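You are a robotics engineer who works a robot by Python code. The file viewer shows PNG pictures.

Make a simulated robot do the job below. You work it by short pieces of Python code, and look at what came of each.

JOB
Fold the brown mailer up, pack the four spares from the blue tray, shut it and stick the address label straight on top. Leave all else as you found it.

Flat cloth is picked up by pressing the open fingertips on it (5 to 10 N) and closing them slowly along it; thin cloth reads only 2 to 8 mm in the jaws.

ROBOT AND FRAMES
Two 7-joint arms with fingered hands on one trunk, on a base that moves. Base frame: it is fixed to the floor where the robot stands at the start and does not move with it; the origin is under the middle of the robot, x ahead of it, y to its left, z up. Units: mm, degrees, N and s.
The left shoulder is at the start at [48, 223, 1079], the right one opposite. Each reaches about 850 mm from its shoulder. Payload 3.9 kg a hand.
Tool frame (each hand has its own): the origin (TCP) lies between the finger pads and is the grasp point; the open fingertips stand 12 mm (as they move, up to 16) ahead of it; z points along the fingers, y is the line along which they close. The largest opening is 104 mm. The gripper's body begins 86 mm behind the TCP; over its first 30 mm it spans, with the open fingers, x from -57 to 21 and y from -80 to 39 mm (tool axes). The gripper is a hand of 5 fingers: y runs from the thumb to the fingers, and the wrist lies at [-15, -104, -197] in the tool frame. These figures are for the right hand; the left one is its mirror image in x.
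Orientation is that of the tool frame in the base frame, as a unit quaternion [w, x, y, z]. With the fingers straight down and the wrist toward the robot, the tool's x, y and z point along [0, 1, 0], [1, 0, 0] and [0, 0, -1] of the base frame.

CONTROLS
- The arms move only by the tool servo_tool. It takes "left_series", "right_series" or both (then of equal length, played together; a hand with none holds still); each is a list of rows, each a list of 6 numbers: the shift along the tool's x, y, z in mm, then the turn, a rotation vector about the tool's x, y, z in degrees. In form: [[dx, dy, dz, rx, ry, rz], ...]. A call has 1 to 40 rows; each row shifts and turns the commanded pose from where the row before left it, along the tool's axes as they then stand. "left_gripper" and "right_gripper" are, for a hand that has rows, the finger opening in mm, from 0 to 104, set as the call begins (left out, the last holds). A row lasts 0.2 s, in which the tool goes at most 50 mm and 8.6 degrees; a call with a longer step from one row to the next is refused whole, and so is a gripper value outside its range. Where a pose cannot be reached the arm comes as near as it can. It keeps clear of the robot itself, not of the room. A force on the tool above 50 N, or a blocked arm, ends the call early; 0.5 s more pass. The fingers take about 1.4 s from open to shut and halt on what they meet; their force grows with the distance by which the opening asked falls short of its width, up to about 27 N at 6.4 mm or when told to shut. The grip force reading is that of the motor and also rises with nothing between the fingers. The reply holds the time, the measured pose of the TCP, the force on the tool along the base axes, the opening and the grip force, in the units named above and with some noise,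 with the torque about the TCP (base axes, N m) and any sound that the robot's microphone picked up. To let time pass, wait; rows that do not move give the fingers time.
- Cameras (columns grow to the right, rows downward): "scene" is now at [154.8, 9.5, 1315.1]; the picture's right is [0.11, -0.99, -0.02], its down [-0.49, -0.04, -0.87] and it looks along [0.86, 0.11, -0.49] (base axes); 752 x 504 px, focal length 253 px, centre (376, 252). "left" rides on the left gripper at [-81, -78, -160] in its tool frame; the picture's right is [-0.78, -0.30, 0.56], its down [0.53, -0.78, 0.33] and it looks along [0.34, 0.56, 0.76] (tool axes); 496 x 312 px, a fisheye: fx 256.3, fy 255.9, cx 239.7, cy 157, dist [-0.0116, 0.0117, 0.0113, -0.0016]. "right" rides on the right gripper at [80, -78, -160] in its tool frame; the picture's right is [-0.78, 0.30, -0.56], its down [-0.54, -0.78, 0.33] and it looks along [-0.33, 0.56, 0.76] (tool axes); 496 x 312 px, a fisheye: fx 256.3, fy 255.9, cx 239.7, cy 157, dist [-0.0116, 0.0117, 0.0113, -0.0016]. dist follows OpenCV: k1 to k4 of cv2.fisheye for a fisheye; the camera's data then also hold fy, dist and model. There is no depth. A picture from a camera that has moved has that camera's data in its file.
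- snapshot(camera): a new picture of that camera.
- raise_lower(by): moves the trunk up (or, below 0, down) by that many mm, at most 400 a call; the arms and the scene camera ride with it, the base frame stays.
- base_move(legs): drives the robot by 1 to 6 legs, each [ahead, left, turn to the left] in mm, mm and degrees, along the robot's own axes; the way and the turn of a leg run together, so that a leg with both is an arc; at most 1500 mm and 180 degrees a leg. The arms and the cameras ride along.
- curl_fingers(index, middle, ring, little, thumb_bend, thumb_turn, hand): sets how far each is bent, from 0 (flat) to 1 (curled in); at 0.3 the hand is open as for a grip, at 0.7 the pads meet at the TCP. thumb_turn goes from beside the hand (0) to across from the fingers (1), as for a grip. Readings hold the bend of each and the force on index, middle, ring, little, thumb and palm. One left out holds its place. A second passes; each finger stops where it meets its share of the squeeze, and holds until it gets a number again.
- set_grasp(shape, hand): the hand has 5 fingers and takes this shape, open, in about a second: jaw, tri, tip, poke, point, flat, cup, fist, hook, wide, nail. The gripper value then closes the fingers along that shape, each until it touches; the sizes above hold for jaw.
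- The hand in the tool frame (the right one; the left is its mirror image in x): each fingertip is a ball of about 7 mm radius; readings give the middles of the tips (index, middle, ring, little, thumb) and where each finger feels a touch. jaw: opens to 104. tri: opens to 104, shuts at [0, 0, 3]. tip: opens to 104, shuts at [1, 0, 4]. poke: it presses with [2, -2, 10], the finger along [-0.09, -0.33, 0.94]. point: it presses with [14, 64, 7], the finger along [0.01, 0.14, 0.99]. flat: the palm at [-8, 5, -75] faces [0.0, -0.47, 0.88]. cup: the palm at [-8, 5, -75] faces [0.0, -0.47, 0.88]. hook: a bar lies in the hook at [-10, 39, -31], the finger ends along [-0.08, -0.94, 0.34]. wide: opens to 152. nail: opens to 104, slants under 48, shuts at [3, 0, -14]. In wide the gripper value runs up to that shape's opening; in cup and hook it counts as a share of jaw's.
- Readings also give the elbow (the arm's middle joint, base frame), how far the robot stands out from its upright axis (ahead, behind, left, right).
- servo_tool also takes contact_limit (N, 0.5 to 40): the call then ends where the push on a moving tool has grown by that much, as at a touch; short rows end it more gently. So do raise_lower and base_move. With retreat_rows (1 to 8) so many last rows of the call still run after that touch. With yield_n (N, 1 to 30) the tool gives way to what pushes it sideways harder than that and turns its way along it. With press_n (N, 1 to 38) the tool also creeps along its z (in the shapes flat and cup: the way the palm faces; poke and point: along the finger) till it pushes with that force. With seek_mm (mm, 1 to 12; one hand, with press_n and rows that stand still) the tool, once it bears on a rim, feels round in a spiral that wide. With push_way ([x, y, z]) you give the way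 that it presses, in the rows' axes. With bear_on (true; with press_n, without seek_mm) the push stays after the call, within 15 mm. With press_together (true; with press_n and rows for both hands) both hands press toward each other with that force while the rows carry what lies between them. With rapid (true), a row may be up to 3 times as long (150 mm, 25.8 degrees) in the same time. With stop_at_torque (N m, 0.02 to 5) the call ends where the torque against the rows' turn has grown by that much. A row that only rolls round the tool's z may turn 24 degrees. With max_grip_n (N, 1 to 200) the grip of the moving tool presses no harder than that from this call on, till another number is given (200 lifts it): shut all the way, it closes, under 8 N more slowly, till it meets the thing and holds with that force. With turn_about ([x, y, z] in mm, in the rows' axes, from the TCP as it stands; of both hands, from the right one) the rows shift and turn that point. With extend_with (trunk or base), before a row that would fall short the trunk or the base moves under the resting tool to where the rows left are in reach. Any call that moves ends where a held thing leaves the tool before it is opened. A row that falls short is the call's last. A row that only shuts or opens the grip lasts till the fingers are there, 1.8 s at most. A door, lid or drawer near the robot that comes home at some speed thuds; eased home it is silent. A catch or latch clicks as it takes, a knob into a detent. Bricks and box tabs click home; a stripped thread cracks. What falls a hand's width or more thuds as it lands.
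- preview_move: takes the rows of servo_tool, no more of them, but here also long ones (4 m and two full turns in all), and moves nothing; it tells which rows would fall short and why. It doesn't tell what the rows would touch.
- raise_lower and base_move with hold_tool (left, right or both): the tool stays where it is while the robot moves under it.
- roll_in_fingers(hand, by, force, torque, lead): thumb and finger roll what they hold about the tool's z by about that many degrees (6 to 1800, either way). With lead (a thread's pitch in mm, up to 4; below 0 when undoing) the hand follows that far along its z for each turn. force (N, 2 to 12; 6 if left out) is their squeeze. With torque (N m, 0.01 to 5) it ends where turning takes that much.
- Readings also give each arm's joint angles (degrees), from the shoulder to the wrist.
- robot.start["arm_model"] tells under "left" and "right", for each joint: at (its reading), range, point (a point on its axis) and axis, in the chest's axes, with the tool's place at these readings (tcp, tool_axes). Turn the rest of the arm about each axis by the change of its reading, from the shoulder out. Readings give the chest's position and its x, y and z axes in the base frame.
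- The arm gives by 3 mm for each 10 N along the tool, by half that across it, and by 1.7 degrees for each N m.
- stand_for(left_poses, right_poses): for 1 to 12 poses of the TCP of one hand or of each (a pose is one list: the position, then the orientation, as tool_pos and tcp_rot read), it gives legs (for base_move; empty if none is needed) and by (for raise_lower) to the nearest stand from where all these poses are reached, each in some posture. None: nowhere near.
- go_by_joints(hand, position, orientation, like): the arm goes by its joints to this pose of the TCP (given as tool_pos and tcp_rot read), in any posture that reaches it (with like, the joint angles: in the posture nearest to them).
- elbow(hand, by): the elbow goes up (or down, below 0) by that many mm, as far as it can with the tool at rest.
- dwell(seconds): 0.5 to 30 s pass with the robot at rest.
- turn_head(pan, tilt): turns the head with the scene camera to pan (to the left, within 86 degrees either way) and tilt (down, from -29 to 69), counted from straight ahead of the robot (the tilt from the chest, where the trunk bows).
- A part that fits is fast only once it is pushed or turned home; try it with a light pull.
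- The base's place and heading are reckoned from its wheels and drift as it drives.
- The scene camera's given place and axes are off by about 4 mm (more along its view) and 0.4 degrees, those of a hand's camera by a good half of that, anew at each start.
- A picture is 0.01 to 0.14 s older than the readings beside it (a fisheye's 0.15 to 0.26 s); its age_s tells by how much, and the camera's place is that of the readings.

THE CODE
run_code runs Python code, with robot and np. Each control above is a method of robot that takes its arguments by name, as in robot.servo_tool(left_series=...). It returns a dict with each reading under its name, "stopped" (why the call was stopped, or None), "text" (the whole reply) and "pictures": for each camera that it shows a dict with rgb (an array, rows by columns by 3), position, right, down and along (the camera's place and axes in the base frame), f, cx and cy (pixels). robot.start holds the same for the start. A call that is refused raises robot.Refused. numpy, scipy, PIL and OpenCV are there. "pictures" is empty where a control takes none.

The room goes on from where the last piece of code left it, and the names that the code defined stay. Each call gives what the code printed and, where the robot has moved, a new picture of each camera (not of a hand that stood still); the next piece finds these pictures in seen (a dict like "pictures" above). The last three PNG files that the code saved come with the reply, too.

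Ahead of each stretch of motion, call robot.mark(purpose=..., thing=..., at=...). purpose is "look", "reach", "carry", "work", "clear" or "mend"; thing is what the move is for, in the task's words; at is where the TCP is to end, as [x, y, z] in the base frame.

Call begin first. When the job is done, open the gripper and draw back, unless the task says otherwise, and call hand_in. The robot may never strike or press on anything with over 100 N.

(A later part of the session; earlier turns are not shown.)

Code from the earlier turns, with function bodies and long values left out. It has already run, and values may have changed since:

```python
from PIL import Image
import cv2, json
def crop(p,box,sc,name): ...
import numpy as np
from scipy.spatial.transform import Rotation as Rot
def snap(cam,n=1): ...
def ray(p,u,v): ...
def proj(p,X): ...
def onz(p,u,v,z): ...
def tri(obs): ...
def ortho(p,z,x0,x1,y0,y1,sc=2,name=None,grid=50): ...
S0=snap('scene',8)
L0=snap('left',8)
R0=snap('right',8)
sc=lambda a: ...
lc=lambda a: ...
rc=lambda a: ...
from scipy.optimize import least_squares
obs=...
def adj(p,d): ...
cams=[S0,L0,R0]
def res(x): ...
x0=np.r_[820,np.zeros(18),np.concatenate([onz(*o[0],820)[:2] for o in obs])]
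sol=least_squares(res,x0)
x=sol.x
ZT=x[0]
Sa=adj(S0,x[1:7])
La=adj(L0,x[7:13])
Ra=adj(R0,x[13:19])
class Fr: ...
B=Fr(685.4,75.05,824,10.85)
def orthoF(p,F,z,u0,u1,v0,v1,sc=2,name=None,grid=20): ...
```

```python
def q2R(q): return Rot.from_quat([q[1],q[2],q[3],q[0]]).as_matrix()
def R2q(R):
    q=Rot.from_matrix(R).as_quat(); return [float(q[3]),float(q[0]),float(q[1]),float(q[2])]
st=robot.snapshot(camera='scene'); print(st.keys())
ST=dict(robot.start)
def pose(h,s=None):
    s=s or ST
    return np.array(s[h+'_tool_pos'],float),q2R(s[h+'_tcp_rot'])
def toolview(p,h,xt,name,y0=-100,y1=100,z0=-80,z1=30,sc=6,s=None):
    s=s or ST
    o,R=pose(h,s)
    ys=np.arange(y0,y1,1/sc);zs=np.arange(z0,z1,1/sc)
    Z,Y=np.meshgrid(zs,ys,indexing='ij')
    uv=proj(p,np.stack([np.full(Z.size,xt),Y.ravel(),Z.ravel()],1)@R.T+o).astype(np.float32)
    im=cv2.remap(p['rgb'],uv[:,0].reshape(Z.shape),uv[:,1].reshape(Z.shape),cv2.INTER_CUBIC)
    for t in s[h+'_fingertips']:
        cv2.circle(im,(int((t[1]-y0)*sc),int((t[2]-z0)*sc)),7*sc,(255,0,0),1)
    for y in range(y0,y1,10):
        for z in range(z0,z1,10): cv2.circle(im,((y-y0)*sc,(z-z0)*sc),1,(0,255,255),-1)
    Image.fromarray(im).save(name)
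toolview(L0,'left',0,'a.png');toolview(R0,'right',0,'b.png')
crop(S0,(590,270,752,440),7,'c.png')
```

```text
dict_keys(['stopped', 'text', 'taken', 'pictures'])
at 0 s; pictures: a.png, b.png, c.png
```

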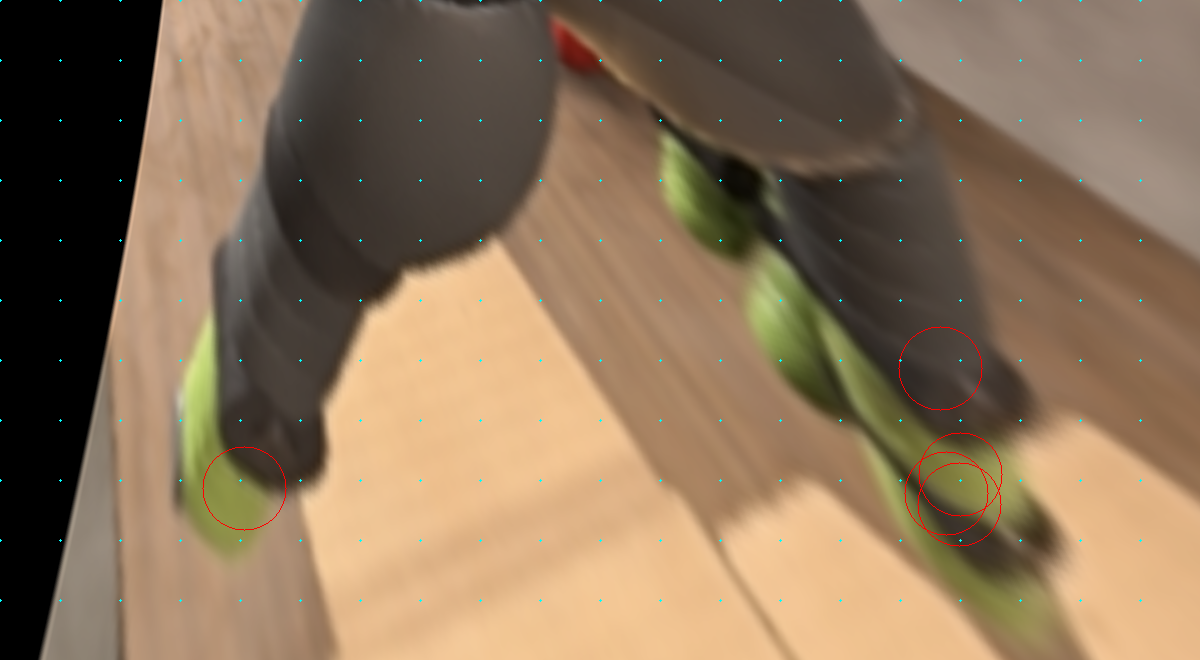

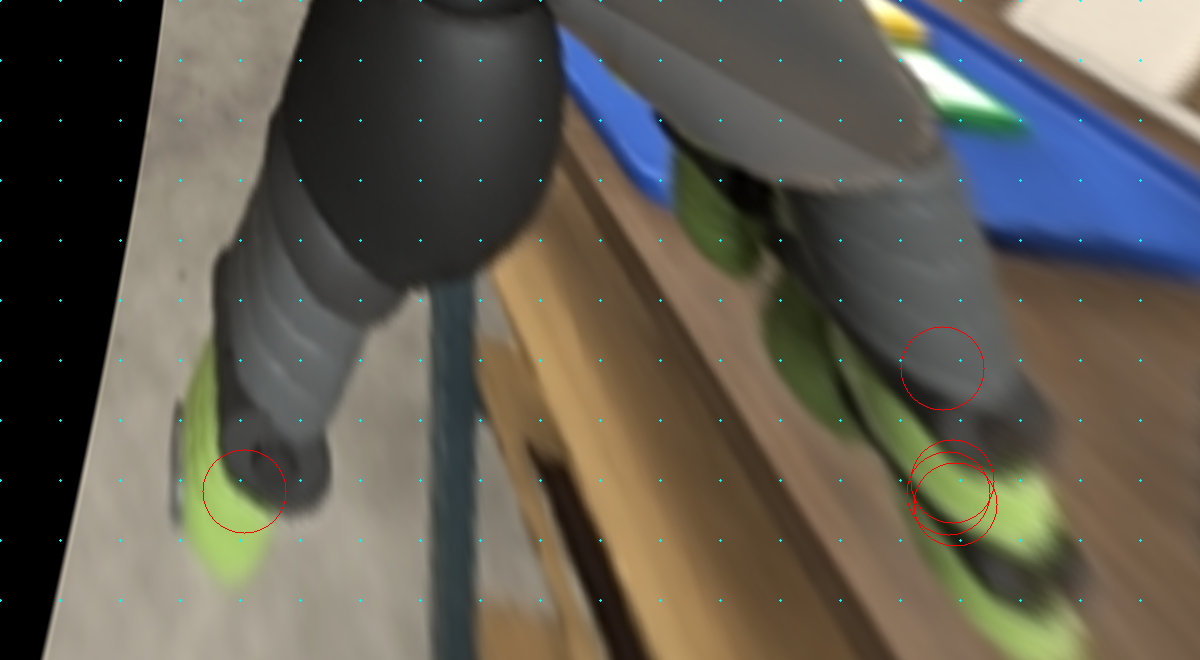

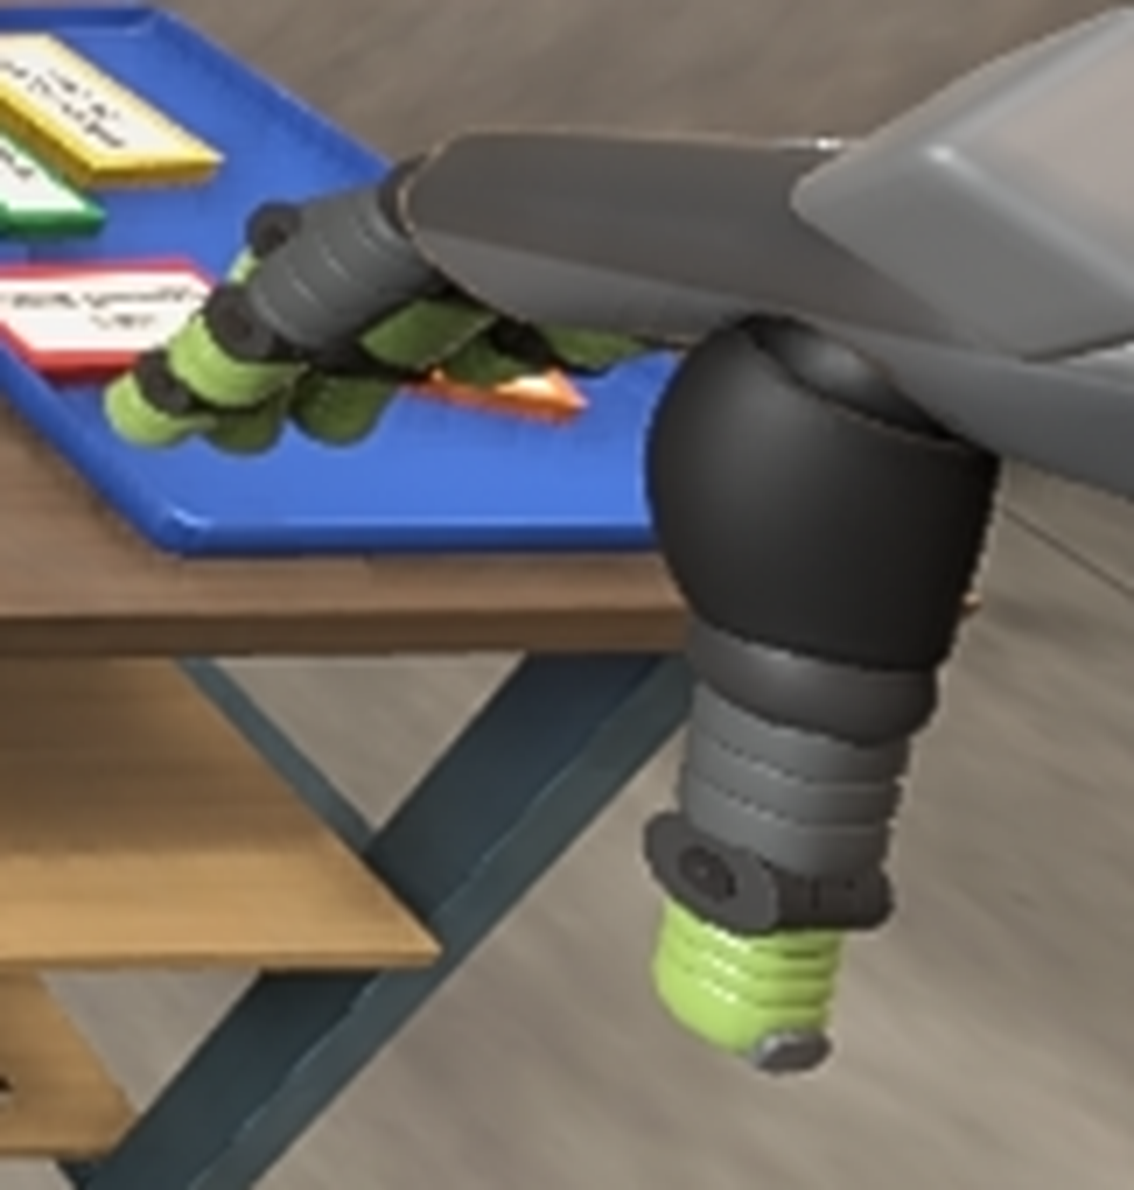

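```python
AM=robot.start['arm_model']
def rv(v): return Rot.from_rotvec(v).as_matrix()
def rodr(a,t):
    K=np.array([[0,-a[2],a[1]],[a[2],0,-a[0]],[-a[1],a[0],0]]);return np.eye(3)+np.sin(t)*K+(1-np.cos(t))*K@K
MA={h:dict(at=np.array(AM[h]['at']),rng=np.array(AM[h]['range']),pt=np.array(AM[h]['point']),ax=np.array(AM[h]['axis'])/np.linalg.norm(AM[h]['axis'],axis=1)[:,None],tcp=np.array(AM[h]['tcp']),R=Rot.from_matrix(np.array(AM[h]['tool_axes']).T).as_matrix()) for h in('left','right')}
def fk(h,q,ch):
    m=MA[h];R=ch[1].copy();t=ch[0].copy();P=[];A=[]
    for i in range(7):
        P.append(R@m['pt'][i]+t);A.append(R@m['ax'][i])
        Ri=rodr(m['ax'][i],np.radians(q[i]-m['at'][i]))
        t=t+R@(m['pt'][i]-Ri@m['pt'][i]);R=R@Ri
    return R@m['tcp']+t,R@m['R'],np.array(P),np.array(A)
def chest(s=None):
    s=s or ST
    return np.array(s['chest position'],float),Rot.from_matrix(np.array(s['chest axes']).T).as_matrix()
def ik(h,p,R,q0,ch,it=60,null=0.3):
    m=MA[h];q=np.array(q0,float);lo,hi=m['rng'][:,0],m['rng'][:,1]
    for k in range(it):
        t,Rr,P,A=fk(h,q,ch)
        e=np.r_[p-t,200*Rot.from_matrix(R@Rr.T).as_rotvec()]
        if np.linalg.norm(e)<0.3 and k>it//3:break
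        J=np.vstack([np.cross(A,t-P).T,200*A.T])
        w=np.ones(7)
        for rep in range(2):
            Jw=J*w;Ji=Jw.T@np.linalg.inv(Jw@Jw.T+25*np.eye(6))
            x=(q-(lo+hi)/2)/((hi-lo)/2)
            dq=w*(Ji@e+(np.eye(7)-Ji@Jw)@(-null*x**5*(k<it//3)))
            bl=((q<=lo+.01)&(dq<0))|((q>=hi-.01)&(dq>0))
            if not bl.any():break
            w[bl]=0
        dq=np.degrees(dq);dq*=min(1,15/max(1e-9,abs(dq).max()));q=np.clip(q+dq,lo,hi)
    t,Rr,P,A=fk(h,q,ch)
    return q,np.linalg.norm(p-t),np.degrees(np.linalg.norm(Rot.from_matrix(R@Rr.T).as_rotvec())),P
RD=np.array([[0,1,0],[1,0,0],[0,0,-1.]]).T
def E(ax,a): return Rot.from_euler(ax,a,degrees=True).as_matrix()
def ori(yaw,pitch=0,roll=0): return E('z',yaw)@E('x',roll)@E('y',-pitch)@RD
def yz(y,z):
    z=np.array(z,float);z/=np.linalg.norm(z);y=np.array(y,float);y-=z*(y@z);y/=np.linalg.norm(y);return np.stack([np.cross(y,z),y,z],1)
c0=chest()
print(fk('right',ST['right_joint angles'],c0)[0],ST['right_tool_pos'])
keys={'front':([-140,-60,5],ori(10,10)),'frontover':([-20,-60,70],ori(10,10)),'sideedge':([0,-265,5],ori(90,10)),'sidepinch':([-10,-113,30],ori(90,0)),'ear':([115,-170,5],ori(90,10)),'dust':([200,-150,5],ori(45,10)),'dust90':([245,-165,5],ori(90,10)),
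'palmup':([190,-130,70],yz([0,0,-1],[0,1,-0.15])),'shake':([30,-90,90],yz([1,0,0],[0,1,-0.15])),'hold':([0,-50,10],ori(60,0)),'lidtop':([60,-60,290],ori(30,40))}
for D in (560,500,440):
  for dz in (0,120):
    ch=(B.w([-D,0,0])*[1,1,0]+B.R@(c0[0]+[0,0,dz]),B.R@c0[1])
    print('D',D,'dz',dz)
    for k,(p,R) in keys.items():
        q,ep,er,P=ik('right',B.w(p),B.R@R,[30,50,0,100,60,-50,20],ch)
        print('   %-10s'%k,np.round(q).astype(int),round(ep),round(er),'elbow',np.round(B.l(P[3])))
print(onz(Sa,252,490,0),onz(Sa,580,488,0))
```

```text
[ 395.2 -308.8 1027.9] [398.3, -309.2, 1028.4]
D 560 dz 0
   front      [  47   27  -56  135   13 -101   56] 0 0 elbow [-315. -357.   29.]
   frontover  [ 70  28 -58 113  32 -90  55] 0 0 elbow [-244. -360.  124.]
   sideedge   [ 68  41 -43  61 104 -91 -77] 0 0 elbow [-284. -427.  138.]
   sidepinch  [ 75  31 -56  77  95 -83 -51] 0 0 elbow [-241. -377.  153.]
   ear        [ 85  13 -39  17  87 -91 -91] 22 1 elbow [-195. -282.  198.]
   dust       [ 88   5 -35   7  74 -57 -59] 0 0 elbow [-187. -241.  216.]
   dust90     [ 91   7 -38   4  82 -87 -96] 135 5 elbow [-187. -249.  231.]
   palmup     [ 92   8 -16   3  58 -91  83] 60 4 elbow [-187. -261.  242.]
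   shake      [ 36  22 -11  92  83 -50  36] 0 0 elbow [-351. -339.   -8.]
   hold       [ 70  27 -55  88  70 -72 -11] 0 0 elbow [-243. -355.  122.]
   lidtop     [ 78  28 -38 104  43 -64  26] 0 0 elbow [-229. -364.  167.]
D 560 dz 120
   front      [ 17  19 -43 124  -8 -79  39] 0 0 elbow [-446. -318.   66.]
   frontover  [ 44  21 -47 108  12 -81  43] 0 0 elbow [-316. -327.  133.]
   sideedge   [ 58  34 -38  49  96 -87 -91] 0 0 elbow [-287. -394.  208.]
   sidepinch  [ 62  27 -52  70  86 -77 -61] 0 0 elbow [-263. -358.  209.]
   ear        [ 73  13 -39  20  86 -83 -97] 44 2 elbow [-213. -284.  254.]
   dust       [ 72   8 -43  20  81 -48 -59] 36 1 elbow [-212. -257.  246.]
   dust90     [  79    6  -38    7   86  -70 -104] 122 13 elbow [-197. -243.  286.]
   palmup     [ 83   7 -15   2  56 -84  76] 79 5 elbow [-193. -256.  309.]
   shake      [ 29  16  -9  77  93 -50  10] 0 0 elbow [-376. -307.   87.]
   hold       [ 56  23 -52  80  62 -63 -21] 0 0 elbow [-275. -336.  177.]
   lidtop     [ 58  27 -35 108  32 -55  22] 0 0 elbow [-273. -361.  196.]
D 500 dz 0
   front      [  39   23  -56  144    4 -111   53] 2 0 elbow [-284. -335.   -5.]
   frontover  [ 72  31 -63 125  33 -96  65] 0 0 elbow [-189. -378.  135.]
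   sideedge   [ 57  50 -38  81 107 -88 -70] 0 0 elbow [-275. -466.  123.]
   sidepinch  [ 70  38 -55  94  94 -80 -42] 0 0 elbow [-210. -413.  141.]
   ear        [ 75  25 -45  47  97 -88 -76] 0 0 elbow [-168. -348.  148.]
   dust       [ 70  23 -42  57  70 -61 -30] 0 0 elbow [-173. -337.  125.]
   dust90     [ 86  11 -39  17  83 -90 -90] 85 4 elbow [-133. -275.  202.]
   palmup     [ 90   9 -20   5  65 -93  84] 5 0 elbow [-128. -266.  232.]
   shake      [ 26  25  -9 106  80 -49  42] 0 0 elbow [-340. -357.  -24.]
   hold       [ 66  32 -56 103  67 -73  -1] 0 0 elbow [-204. -384.  112.]
   lidtop     [ 77  32 -39 117  42 -70  35] 0 0 elbow [-182. -387.  168.]
D 500 dz 120
   front      [  6  18 -44 133 -16 -80  37] 0 0 elbow [-447. -313.   58.]
   frontover  [ 38  23 -48 120   7 -87  45] 0 0 elbow [-287. -336.  114.]
   sideedge   [ 46  43 -35  71  99 -83 -83] 0 0 elbow [-286. -438.  190.]
   sidepinch  [ 55  35 -52  88  84 -75 -52] 0 0 elbow [-238. -395.  195.]
   ear        [ 68  17 -40  29  90 -83 -93] 0 0 elbow [-169. -307.  232.]
   dust       [ 63  17 -39  44  71 -51 -45] 0 0 elbow [-184. -307.  204.]
   dust90     [ 76  10 -38  17  83 -83 -97] 108 4 elbow [-146. -270.  268.]
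   palmup     [ 74  10 -14  17  60 -89  82] 26 1 elbow [-148. -272.  263.]
   shake      [ 19  19  -8  91  91 -47  15] 0 0 elbow [-373. -324.   71.]
   hold       [ 49  28 -52  96  57 -65 -12] 0 0 elbow [-246. -364.  161.]
   lidtop     [ 53  30 -34 121  29 -62  28] 0 0 elbow [-234. -378.  184.]
D 440 dz 0
   front      [  80   20  -96  144   30 -115  103] 30 6 elbow [ -94. -316.  156.]
   frontover  [  77   33  -71  137   35 -101   76] 0 0 elbow [-126. -387.  157.]
   sideedge   [ 45  58 -30  96 109 -84 -65] 0 0 elbow [-267. -494.  117.]
   sidepinch  [ 66  44 -53 109  93 -79 -34] 0 0 elbow [-178. -440.  133.]
   ear        [ 66  35 -45  72 100 -84 -65] 0 0 elbow [-152. -401.  120.]
   dust       [ 62  32 -42  79  67 -63 -18] 0 0 elbow [-150. -382.  100.]
   dust90     [ 85  12 -39  17  86 -91 -91] 30 1 elbow [ -74. -279.  198.]
   palmup     [ 71  25 -35  55  88 -94 109] 0 0 elbow [-117. -352.  132.]
   shake      [ 16  27  -6 118  78 -48  47] 0 0 elbow [-331. -371.  -33.]
   hold       [ 63  37 -56 117  64 -74   8] 0 0 elbow [-163. -405.  106.]
   lidtop     [ 79  37 -41 129  43 -76  44] 0 0 elbow [-133. -410.  182.]
D 440 dz 120
   front      [ -6  18 -46 139 -26 -79  35] 0 0 elbow [-455. -309.   63.]
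   frontover  [ 29  22 -47 131   0 -93  44] 0 0 elbow [-267. -332.   91.]
   sideedge   [ 34  50 -28  87 100 -80 -78] 0 0 elbow [-281. -467.  184.]
   sidepinch  [ 49  41 -50 103  82 -73 -45] 0 0 elbow [-213. -424.  186.]
   ear        [ 56  29 -41  61  93 -80 -79] 0 0 elbow [-166. -372.  189.]
   dust       [ 52  27 -40  69  65 -52 -30] 0 0 elbow [-172. -357.  171.]
   dust90     [ 74  12 -39  19  86 -83 -97] 54 2 elbow [ -91. -278.  258.]
   palmup     [ 62  18 -26  44  76 -90  95] 0 0 elbow [-128. -317.  204.]
   shake      [  8  21  -7 104  90 -45  17] 0 0 elbow [-371. -338.   67.]
   hold       [ 43  32 -52 109  51 -67  -4] 0 0 elbow [-218. -385.  148.]
   lidtop     [ 50  33 -34 134  26 -68  34] 0 0 elbow [-192. -392.  177.]
[499.6 563.7   0. ] [ 645.5 -727.3    0. ]
at 0 s; pictures: none, as the robot has not moved
```

```python
def up(r,show=True):
    for k,v in r.items():
        if k not in('pictures',): ST[k]=v
    if show: print(r['text'])
    return r
robot.mark(purpose='reach',thing='brown mailer',at=[725,255,1055])
r=up(robot.base_move(legs=[[180,-37,10.8]]))
r=up(robot.turn_head(pan=0,tilt=38),False)
```

```text
time_s: 2.0
left_tool_pos: [714.3, 258.8, 1055.6]
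left_tcp_rot: [-0.003, 0.638, 0.77, -0.001]
left_wrist_force: [-0.2, 0.3, -0.1]
left_torque: [0.02, -0.02, 0.04]
left_gripper_width: 103.9
left_finger_force: 0.0
left_shape: jaw
left_bend: [0.3, 0.3, 0.3, 0.3, 0.3, 0.97]
left_finger forces: [0.0, 0.1, 0.0, 0.1, 0.1, 0.1]
left_fingertips: [[-6.0, 57.7, 2.3], [11.3, 59.9, 4.1], [27.8, 60.1, -0.9], [43.1, 56.8, -18.6], [0.9, -59.3, 1.4]]
left_joint angles: [83.3, 21.9, -31.7, 93.3, 39.5, -115.0, 34.0]
left_elbow: [458.8, 375.3, 1019.9]
right_tool_pos: [627.2, -249.7, 1028.1]
right_tcp_rot: [-0.003, 0.636, 0.771, -0.002]
right_wrist_force: [-0.5, -0.6, 0.6]
right_torque: [0.01, -0.02, 0.02]
right_gripper_width: 103.5
right_finger_force: 0.1
right_shape: jaw
right_bend: [0.3, 0.3, 0.3, 0.3, 0.3, 0.97]
right_finger forces: [0.1, 0.0, 0.0, 0.2, 0.0, 0.0]
right_fingertips: [[6.0, 58.0, 2.3], [-10.8, 59.3, 4.0], [-27.1, 58.7, 0.2], [-43.0, 57.0, -18.6], [-0.2, -59.3, 1.9]]
right_joint angles: [12.3, 117.1, 14.7, 130.0, 95.8, -60.2, 49.5]
right_elbow: [330.1, -514.4, 1232.5]
trunk travel left (down, up): [-200.0, 191.0]
robot x, y, heading: [177.6, -21.8, 11.0]
stands out: [656.0, 414.0, 411.0, 594.0]
chest position: [188.3, -19.6, 1082.7]
chest axes: [[0.9732, 0.1872, -0.1335], [-0.1887, 0.982, 0.0011], [0.1313, 0.0242, 0.991]]
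head pan, tilt: [6.6, 21.9]
at 3 s; pictures: scene, right, left
```

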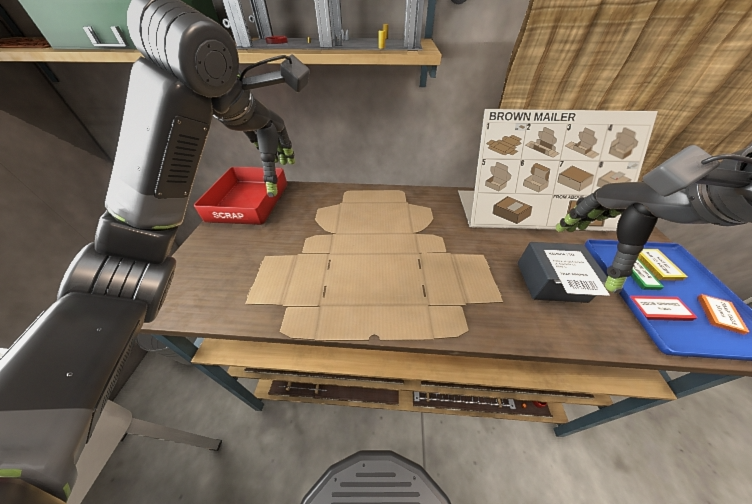

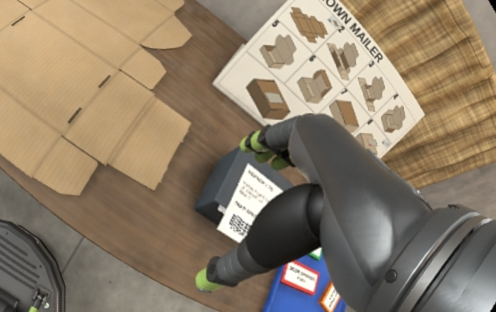

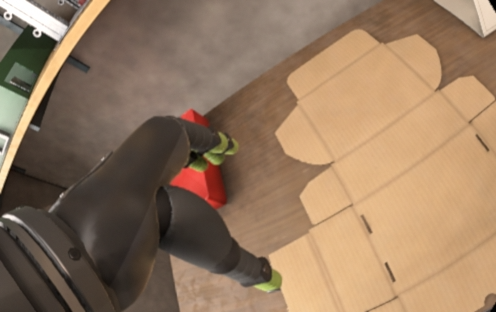

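```python
S1=snap('scene',6);L1=snap('left',6);R1=snap('right',6);ST1=dict(ST)
crop(S1,(235,180,515,350),5,'a.png');crop(R1,(0,0,430,210),3.5,'b.png');crop(L1,(260,20,496,312),4,'c.png')
print(S1['position'],S1['along'])
```

```text
[ 320.8    6.4 1290.6] [ 0.7  0.1 -0.7]
at 3 s; pictures: a.png, b.png, c.png
```

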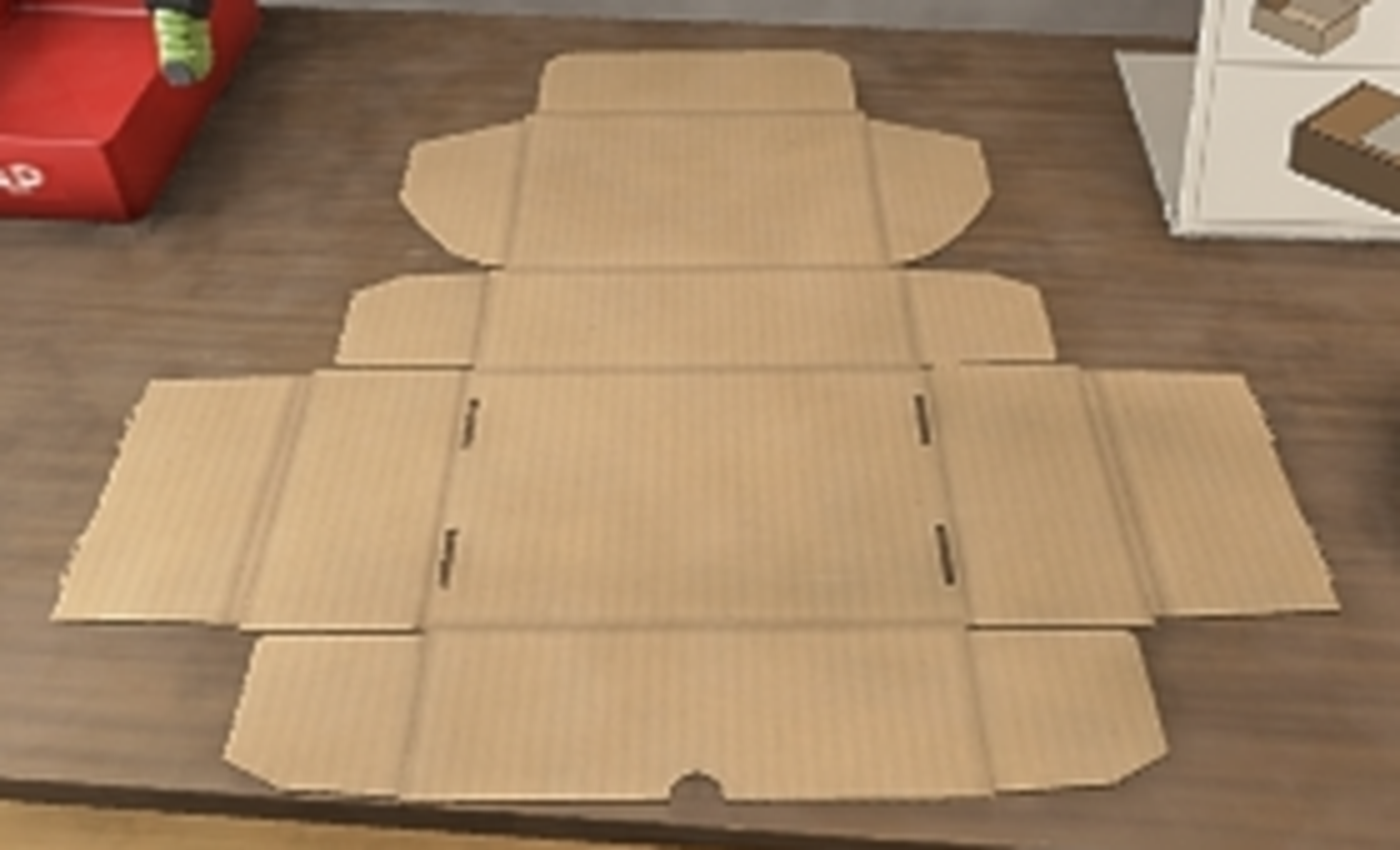

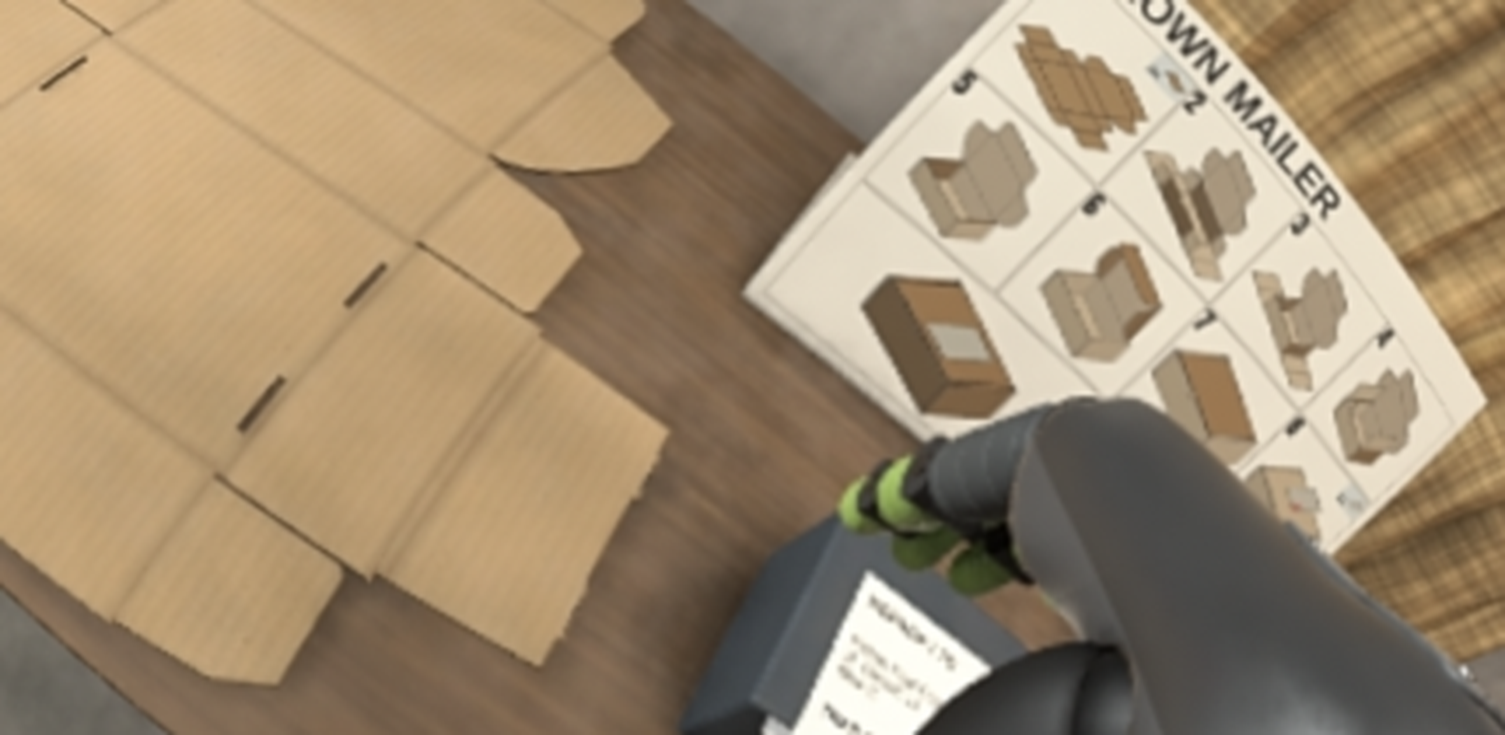

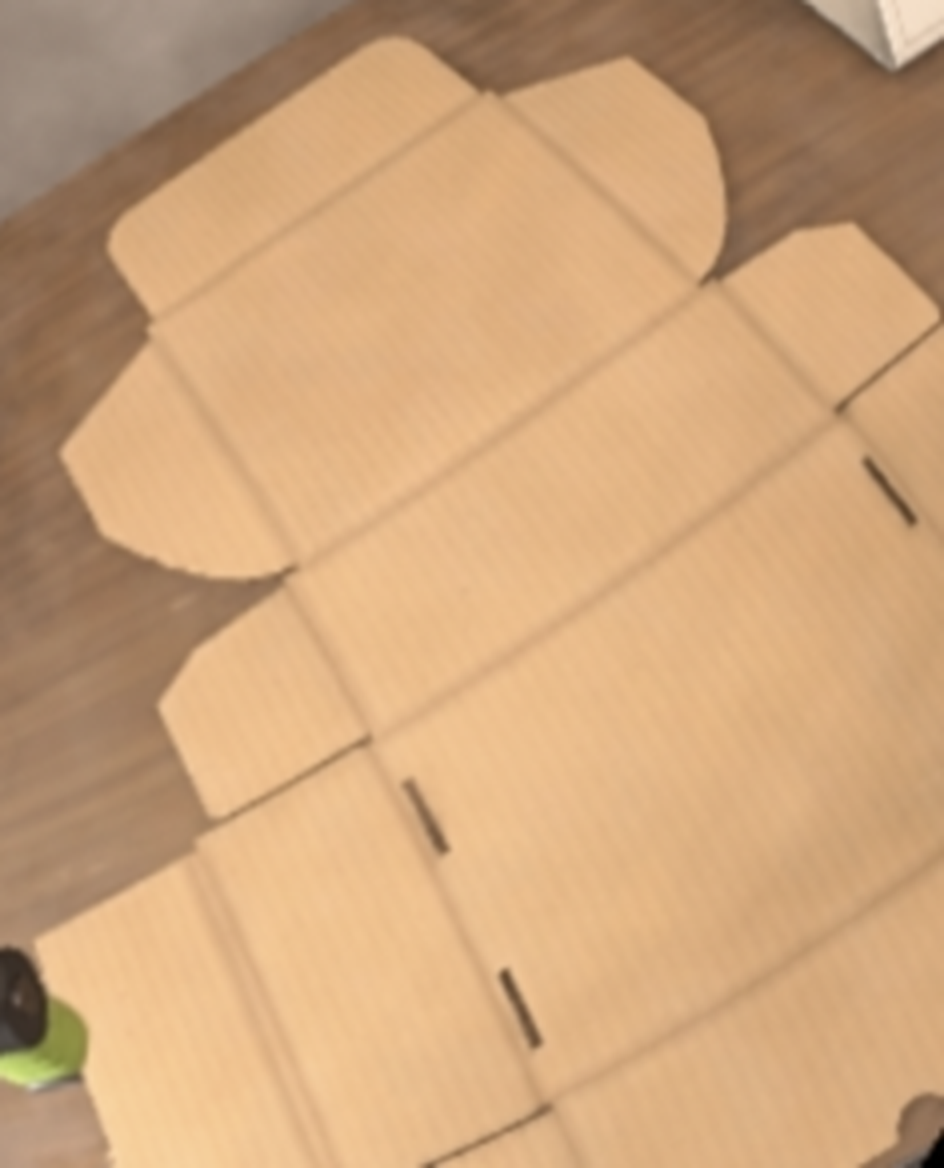

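```python
crop(S1,(505,225,752,365),6,'a.png');crop(S1,(465,100,665,235),7,'b.png');crop(R1,(180,130,360,312),6,'c.png')
```

```text
at 3 s; pictures: a.png, b.png, c.png
```

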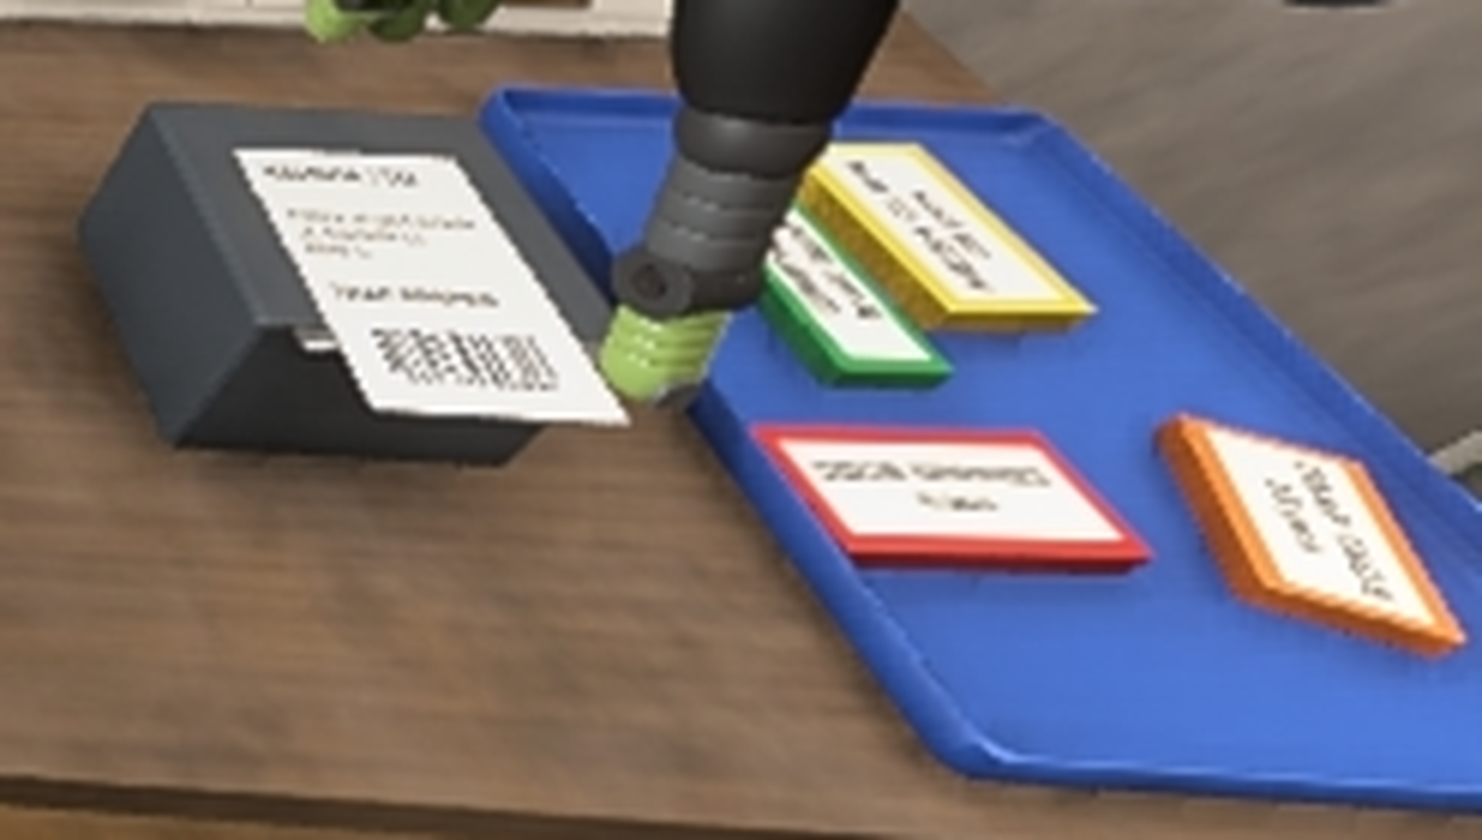

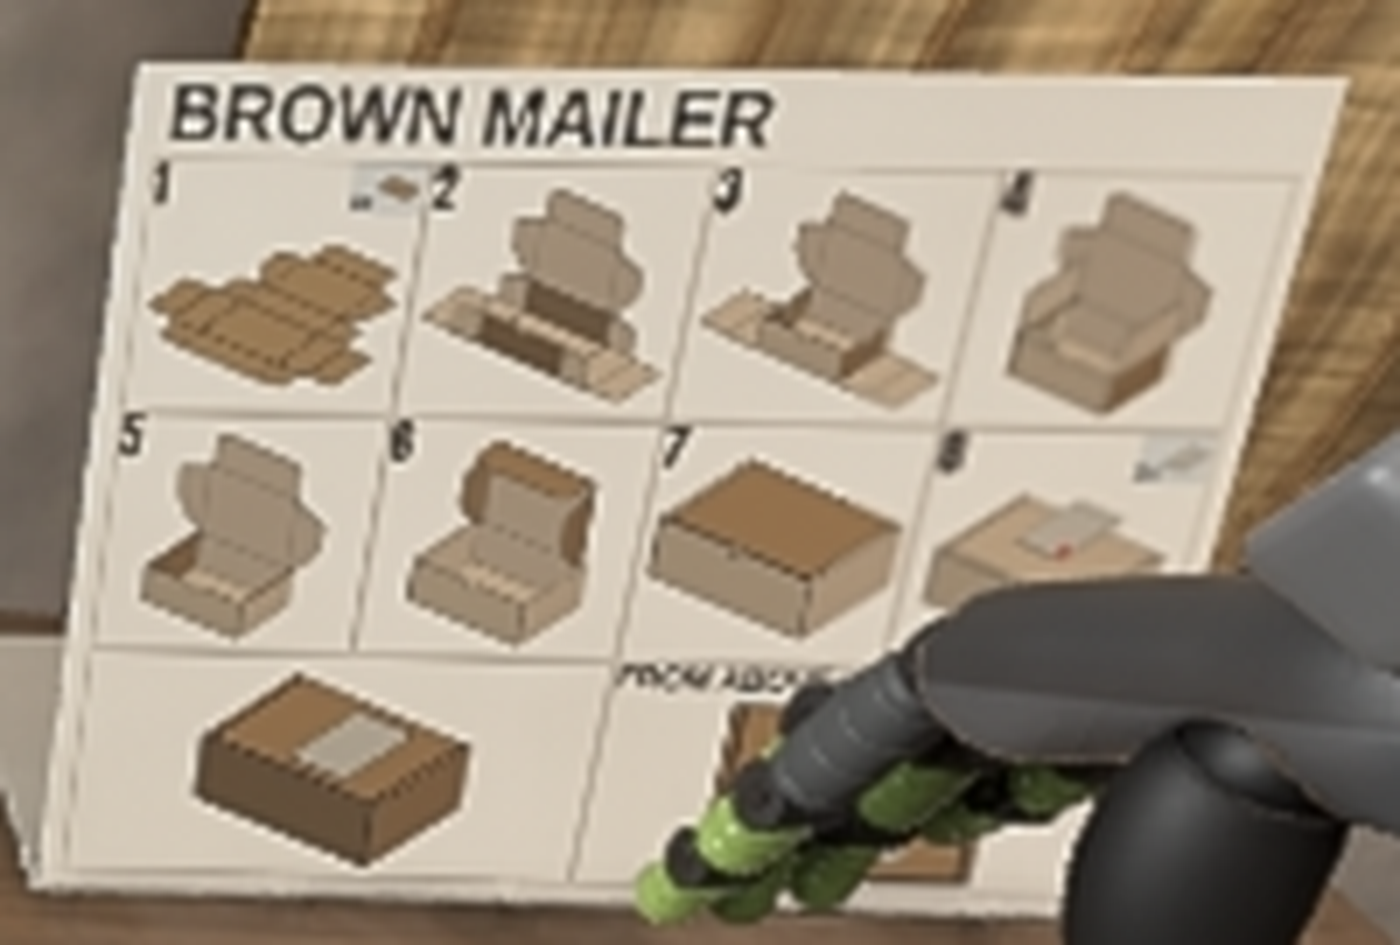

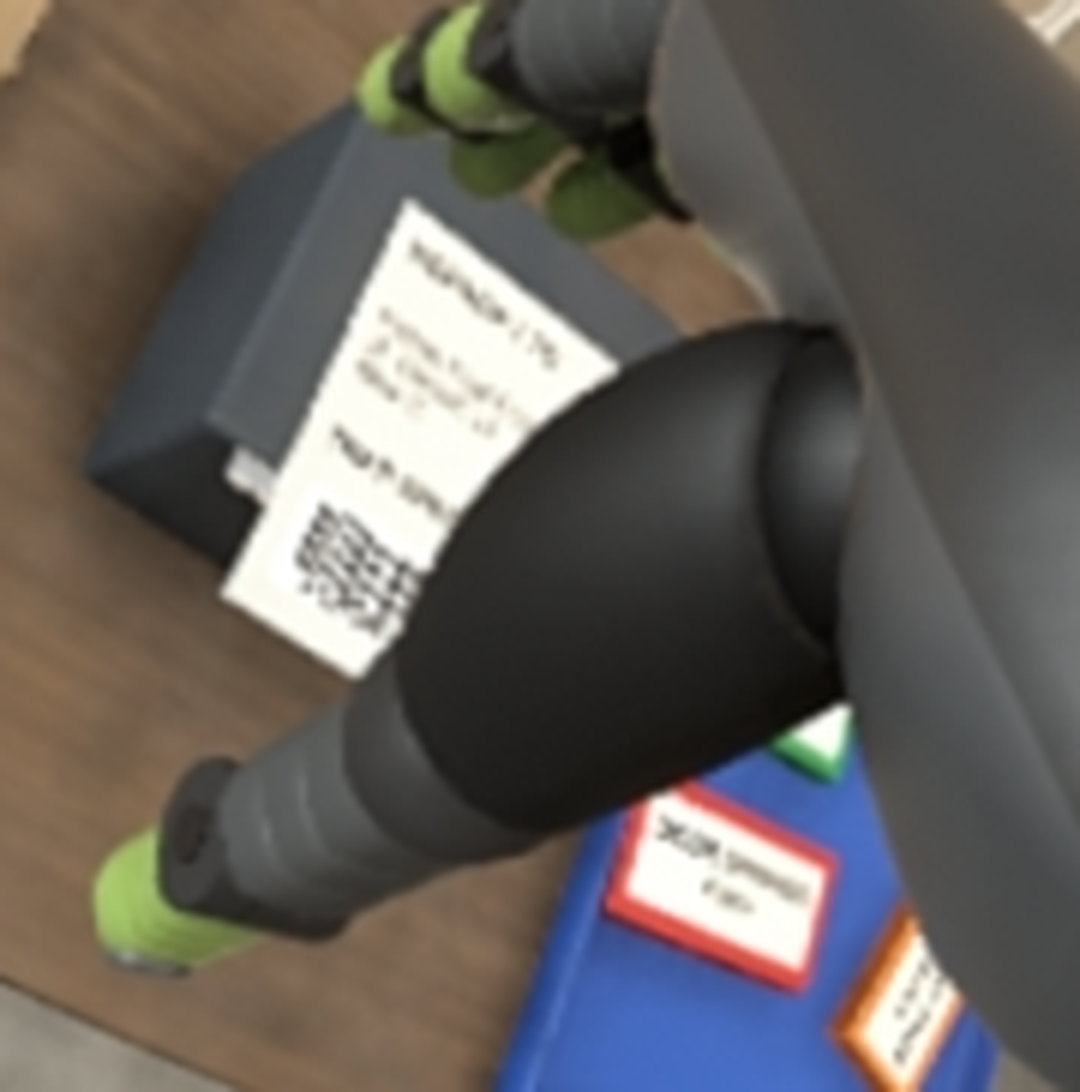

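```python
def cadj(p,d):
    M=np.stack([p['right'],p['down'],p['along']],1); M=Rot.from_matrix(M).as_matrix()
    q=dict(p);q['position']=np.array(p['position'])+M@d[:3];M2=M@rv(np.radians(d[3:6]))
    q['right'],q['down'],q['along']=M2.T;return q
s1=lambda a:('scene',S1,235+a[0]/5,180+a[1]/5);r1=lambda a:('right',R1,a[0]/3.5,a[1]/3.5);l1=lambda a:('left',L1,260+a[0]/4,20+a[1]/4)
s0=lambda a:('scene',)+sc(a);l0=lambda a:('left',)+lc(a);r0=lambda a:('right',)+rc(a)
FE={('slotB',1):[s1((470,422)),r1((64,74)),l1((426,816)),s0((434,361)),l0((341,688))],
('slotF',1):[s1((447,558)),l1((520,1008)),s0((425,464)),l0((446,827))],
('slotB',-1):[s1((923,420)),r1((365,285)),l1((890,490)),s0((811,337)),l0((701,349)),r0((522,35))],
('slotF',-1):[s1((944,554)),r1((261,404)),s0((840,433)),l0((837,456)),r0((452,116))],
('flapB',-1):[s1((1245,376)),r1((669,430)),s0((1067,289)),l0((858,110)),r0((796,139))],
('flapF',-1):[s1((1341,608)),r1((541,667)),s0((1165,454)),l0((1101,253)),r0((724,299))],
('flapB',1):[s1((150,380)),l1((35,941))],('flapF',1):[s1((51,619))],
('earF',-1):[s1((1168,750)),r1((277,685)),s0((1040,568)),l0((1120,484)),r0((499,312))],('earF',1):[s1((222,758)),s0((246,627)),l0((430,1131))],
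('dust',1):[s1((411,144)),l1((60,454)),s0((364,160)),l0((48,487))],('dust',-1):[s1((979,141)),r1((672,124)),l1((629,56)),s0((835,134)),l0((470,85))],
('earB',-1):[s1((1038,288)),r1((582,249)),l1((852,221)),s0((896,236)),l0((653,158))],('earB',1):[s1((351,292)),l1((158,706))],
('gapF',-1):[s1((969,627)),r1((217,476)),s0((866,488)),l0((912,508)),r0((427,167))],('gapF',1):[s1((420,630)),l1((552,1106)),s0((408,521)),l0((488,909))],
('gapB',1):[s1((473,365)),r1((112,35)),l1((370,739)),s0((428,324)),l0((290,640))],('gapB',-1):[r1((418,244)),l1((837,410)),l0((648,299)),r0((557,8))]}
names=['slotB','slotF','flapB','flapF','earF','dust','earB','gapF','gapB']
g0=np.array([[41,112],[-41,112],[72,280],[-70,280],[-136,187],[275,176],[137,187],[-78,116],[78,116]],float)
CI={'scene':0,'left':1,'right':2}
def res2(x,zfix=None):
    z=x[0];F0=Fr(x[1],x[2],z,x[3]);F1=Fr(x[4],x[5],z,x[6]);D=x[7:25].reshape(3,6);g=x[25:].reshape(-1,2);r=[];cc={}
    for (n,sg),ol in FE.items():
        u,v=g[names.index(n)]
        for cn,p,a,b in ol:
            if id(p) not in cc: cc[id(p)]=cadj(p,D[CI[cn]])
            F=F1 if any(p is k for k in(S1,L1,R1)) else F0
            r+=list((proj(cc[id(p)],F.w([u,sg*v,0]))[0]-[a,b])/0.35)
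    for i,(a,b) in enumerate([(3,.35),(2,.35),(2,.35)]): r+=list(D[i,:3]/a)+list(D[i,3:]/b)
    r.append((g[0,0]+g[1,0])*10)
    if zfix: r.append((z-zfix)/0.7)
    return np.array(r)
x0=np.r_[824,685,75,10.85,685,75,10.85,np.zeros(18),g0.ravel()]
sol=least_squares(res2,x0,loss='soft_l1');x=sol.x
print(np.round(x[:7],2).tolist(),np.round(x[7:25].reshape(3,6),2).tolist());print(dict(zip(names,np.round(x[25:].reshape(-1,2),1).tolist())));print('rms',np.std(sol.fun)*.35,'sd z',np.sqrt(np.linalg.inv(sol.jac.T@sol.jac)[0,0]))
CAL={k:x[7+6*i:13+6*i] for k,i in CI.items()};B=Fr(x[4],x[5],x[0],x[6])
```

```text
[823.5, 685.07, 77.19, 10.72, 684.37, 79.82, 11.02] [[2.21, 2.21, -2.73, -0.11, 0.01, 0.25], [-1.68, -0.89, 0.23, 0.23, -0.06, 0.06], [-0.21, -0.47, -1.27, 0.32, -0.19, 0.13]]
{'slotB': [40.5, 111.8], 'slotF': [-40.5, 111.7], 'flapB': [70.0, 278.3], 'flapF': [-70.7, 278.8], 'earF': [-136.9, 187.1], 'dust': [271.7, 175.9], 'earB': [136.4, 187.4], 'gapF': [-78.8, 116.8], 'gapB': [78.1, 116.7]}
rms 0.279109802831331 sd z 2.9845263073663264
at 3 s; pictures: none, as the robot has not moved
```

```python
from scipy.spatial.transform import Slerp
from scipy.interpolate import CubicSpline, PchipInterpolator
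CMD={}
def sync(h=None):
    for k in([h] if h else('left','right')): CMD[k]=pose(k)
sync()
def ang(Ra,Rb): return np.degrees(np.linalg.norm(Rot.from_matrix(Ra.T@Rb).as_rotvec()))
def dense(start,wps,F,smooth):
    P=[start[0]]+[F.w(p) for p,R in wps];Rs=[start[1]]
    for p,R in wps: Rs.append(Rs[-1] if R is None else F.R@R)
    P=np.array(P);d=[max(np.linalg.norm(P[i+1]-P[i]),ang(Rs[i],Rs[i+1])*3,1e-3) for i in range(len(P)-1)]
    t=np.r_[0,np.cumsum(d)];tt=np.linspace(0,t[-1],600)
    if smooth and len(P)>2: PP=F.w(PchipInterpolator(t,F.l(P))(tt))
    else: PP=np.stack([np.interp(tt,t,P[:,i]) for i in range(3)],1)
    return PP,Slerp(t,Rot.from_matrix(np.array(Rs)))(np.clip(tt,0,t[-1]))
def cost(PP,RR,v,w):
    c=np.maximum(np.linalg.norm(np.diff(PP,axis=0),axis=1)/v,np.degrees((RR[:-1].inv()*RR[1:]).magnitude())/w)
    return np.r_[0,np.cumsum(c+1e-9)]
def plan(left=None,right=None,v=35,w=7.5,F=None,smooth=True,n=None,hold=0):
    F=F or B;D={}
    for h,wp in(('left',left),('right',right)):
        if wp: PP,RR=dense(CMD[h],wp,F,smooth);D[h]=(PP,RR,cost(PP,RR,v,w))
    N=max([int(np.ceil(d[2][-1])) for d in D.values()]+[n or 1]);out={}
    for h,(PP,RR,c) in D.items():
        s=np.linspace(0,c[-1],N+1)[1:];p0,R0_=CMD[h];rows=[];ps=[]
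        Pn=np.stack([np.interp(s,c,PP[:,i]) for i in range(3)],1);Rn=Slerp(c,RR)(np.clip(s,0,c[-1])).as_matrix()
        for p,R in zip(Pn,Rn):
            rows.append([float(a) for a in np.r_[R0_.T@(p-p0),np.degrees(Rot.from_matrix(R0_.T@R).as_rotvec())]]);p0,R0_=p,R;ps.append((p,R))
        out[h]=(rows+[[0.]*6]*hold,ps)
    return out
def eul(R):
    M=R@RD.T; a=Rot.from_matrix(M).as_euler('ZXY',degrees=True); return np.array([a[0],-a[2],a[1]])
def tips(h,F=None):
    o,R=pose(h);return (F or B).l(np.array(ST[h+'_fingertips'])@R.T+o)
def rep(hs=('left','right')):
    print('t',ST['time_s'],'stopped:',ST.get('stopped'))
    for l in ST['text'].split('\n'):
        k=l.split(':')[0]
        if k not in ST or any(w in k for w in('sound','touch','mean','heard')): print('  !',l)
    for h in hs:
        o,R=pose(h)
        print(h,'tcp',B.l(o),'ypr',eul(B.R.T@R),'err',B.R.T@(o-CMD[h][0]),'%.1f'%ang(R,CMD[h][1]),'F',B.R.T@ST[h+'_wrist_force'],'w',ST[h+'_gripper_width'],'ff',ST[h+'_finger forces'])
        print('   idx',tips(h)[0],'mid',tips(h)[1],'thumb',tips(h)[4],'q',np.round(ST[h+'_joint angles']).astype(int))
def pv(left=None,right=None,**k):
    pl=plan(left,right,**k);r=robot.preview_move(**{h+'_series':pl[h][0] for h in pl});print([len(pl[h][0]) for h in pl],r['text']);return r
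LOG=[]
def go(left=None,right=None,v=35,w=7.5,F=None,smooth=True,n=None,hold=0,lg=None,rg=None,quiet=False,**kw):
    pl=plan(left,right,v,w,F,smooth,n,hold);a={h+'_series':pl[h][0] for h in pl}
    if lg is not None:a['left_gripper']=lg
    if rg is not None:a['right_gripper']=rg
    r=robot.servo_tool(**a,**kw)
    for k in [k for k in ST if any(w_ in k for w_ in('sound','touch','mean','heard'))]: ST.pop(k)
    up(r,False);LOG.append(r)
    for h in pl:
        CMD[h]=pl[h][1][-1]
    if not quiet: rep(list(pl))
    if r['stopped'] or 'press_n' in kw or 'yield_n' in kw:
        for h in pl: sync(h)
    return r
def cur(h): return B.l(CMD[h][0]),B.R.T@CMD[h][1]
def cal(p,c): return cadj(p,CAL[c])
def look(c,n=3): return cal(snap(c,n),c)
print(cur('left')[0],cur('right')[0])
pv(left=[([0,60,45],ori(-75))],right=[([-100,-200,130],ori(5,3)),([-150,-70,50],ori(0,6))])
```

```text
[ 63.6 171.2 231.9] [-118.8 -313.5  203.7]
[10, 10] right hand would fall short: row 10 (row 10: joint 1, 2, 4 at its end (1 is at the shoulder); short by 25.0 mm and 1.0 degrees; another posture of the arm reaches the last pose; with extend_with the robot looks for a place from which the rows are in reach)
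left fingertips at the last pose, as now bent (base frame): [[692.0, 84.0, 867.0], [707.0, 91.0, 866.0], [723.0, 97.0, 870.0], [735.0, 107.0, 889.0], [645.0, 192.0, 868.0]]
right fingertips at the last pose, as now bent (base frame): [[604.0, 1.0, 878.0], [609.0, -16.0, 878.0], [611.0, -32.0, 882.0], [610.0, -48.0, 900.0], [491.0, -27.0, 867.0]]
at 3 s; pictures: scene
```

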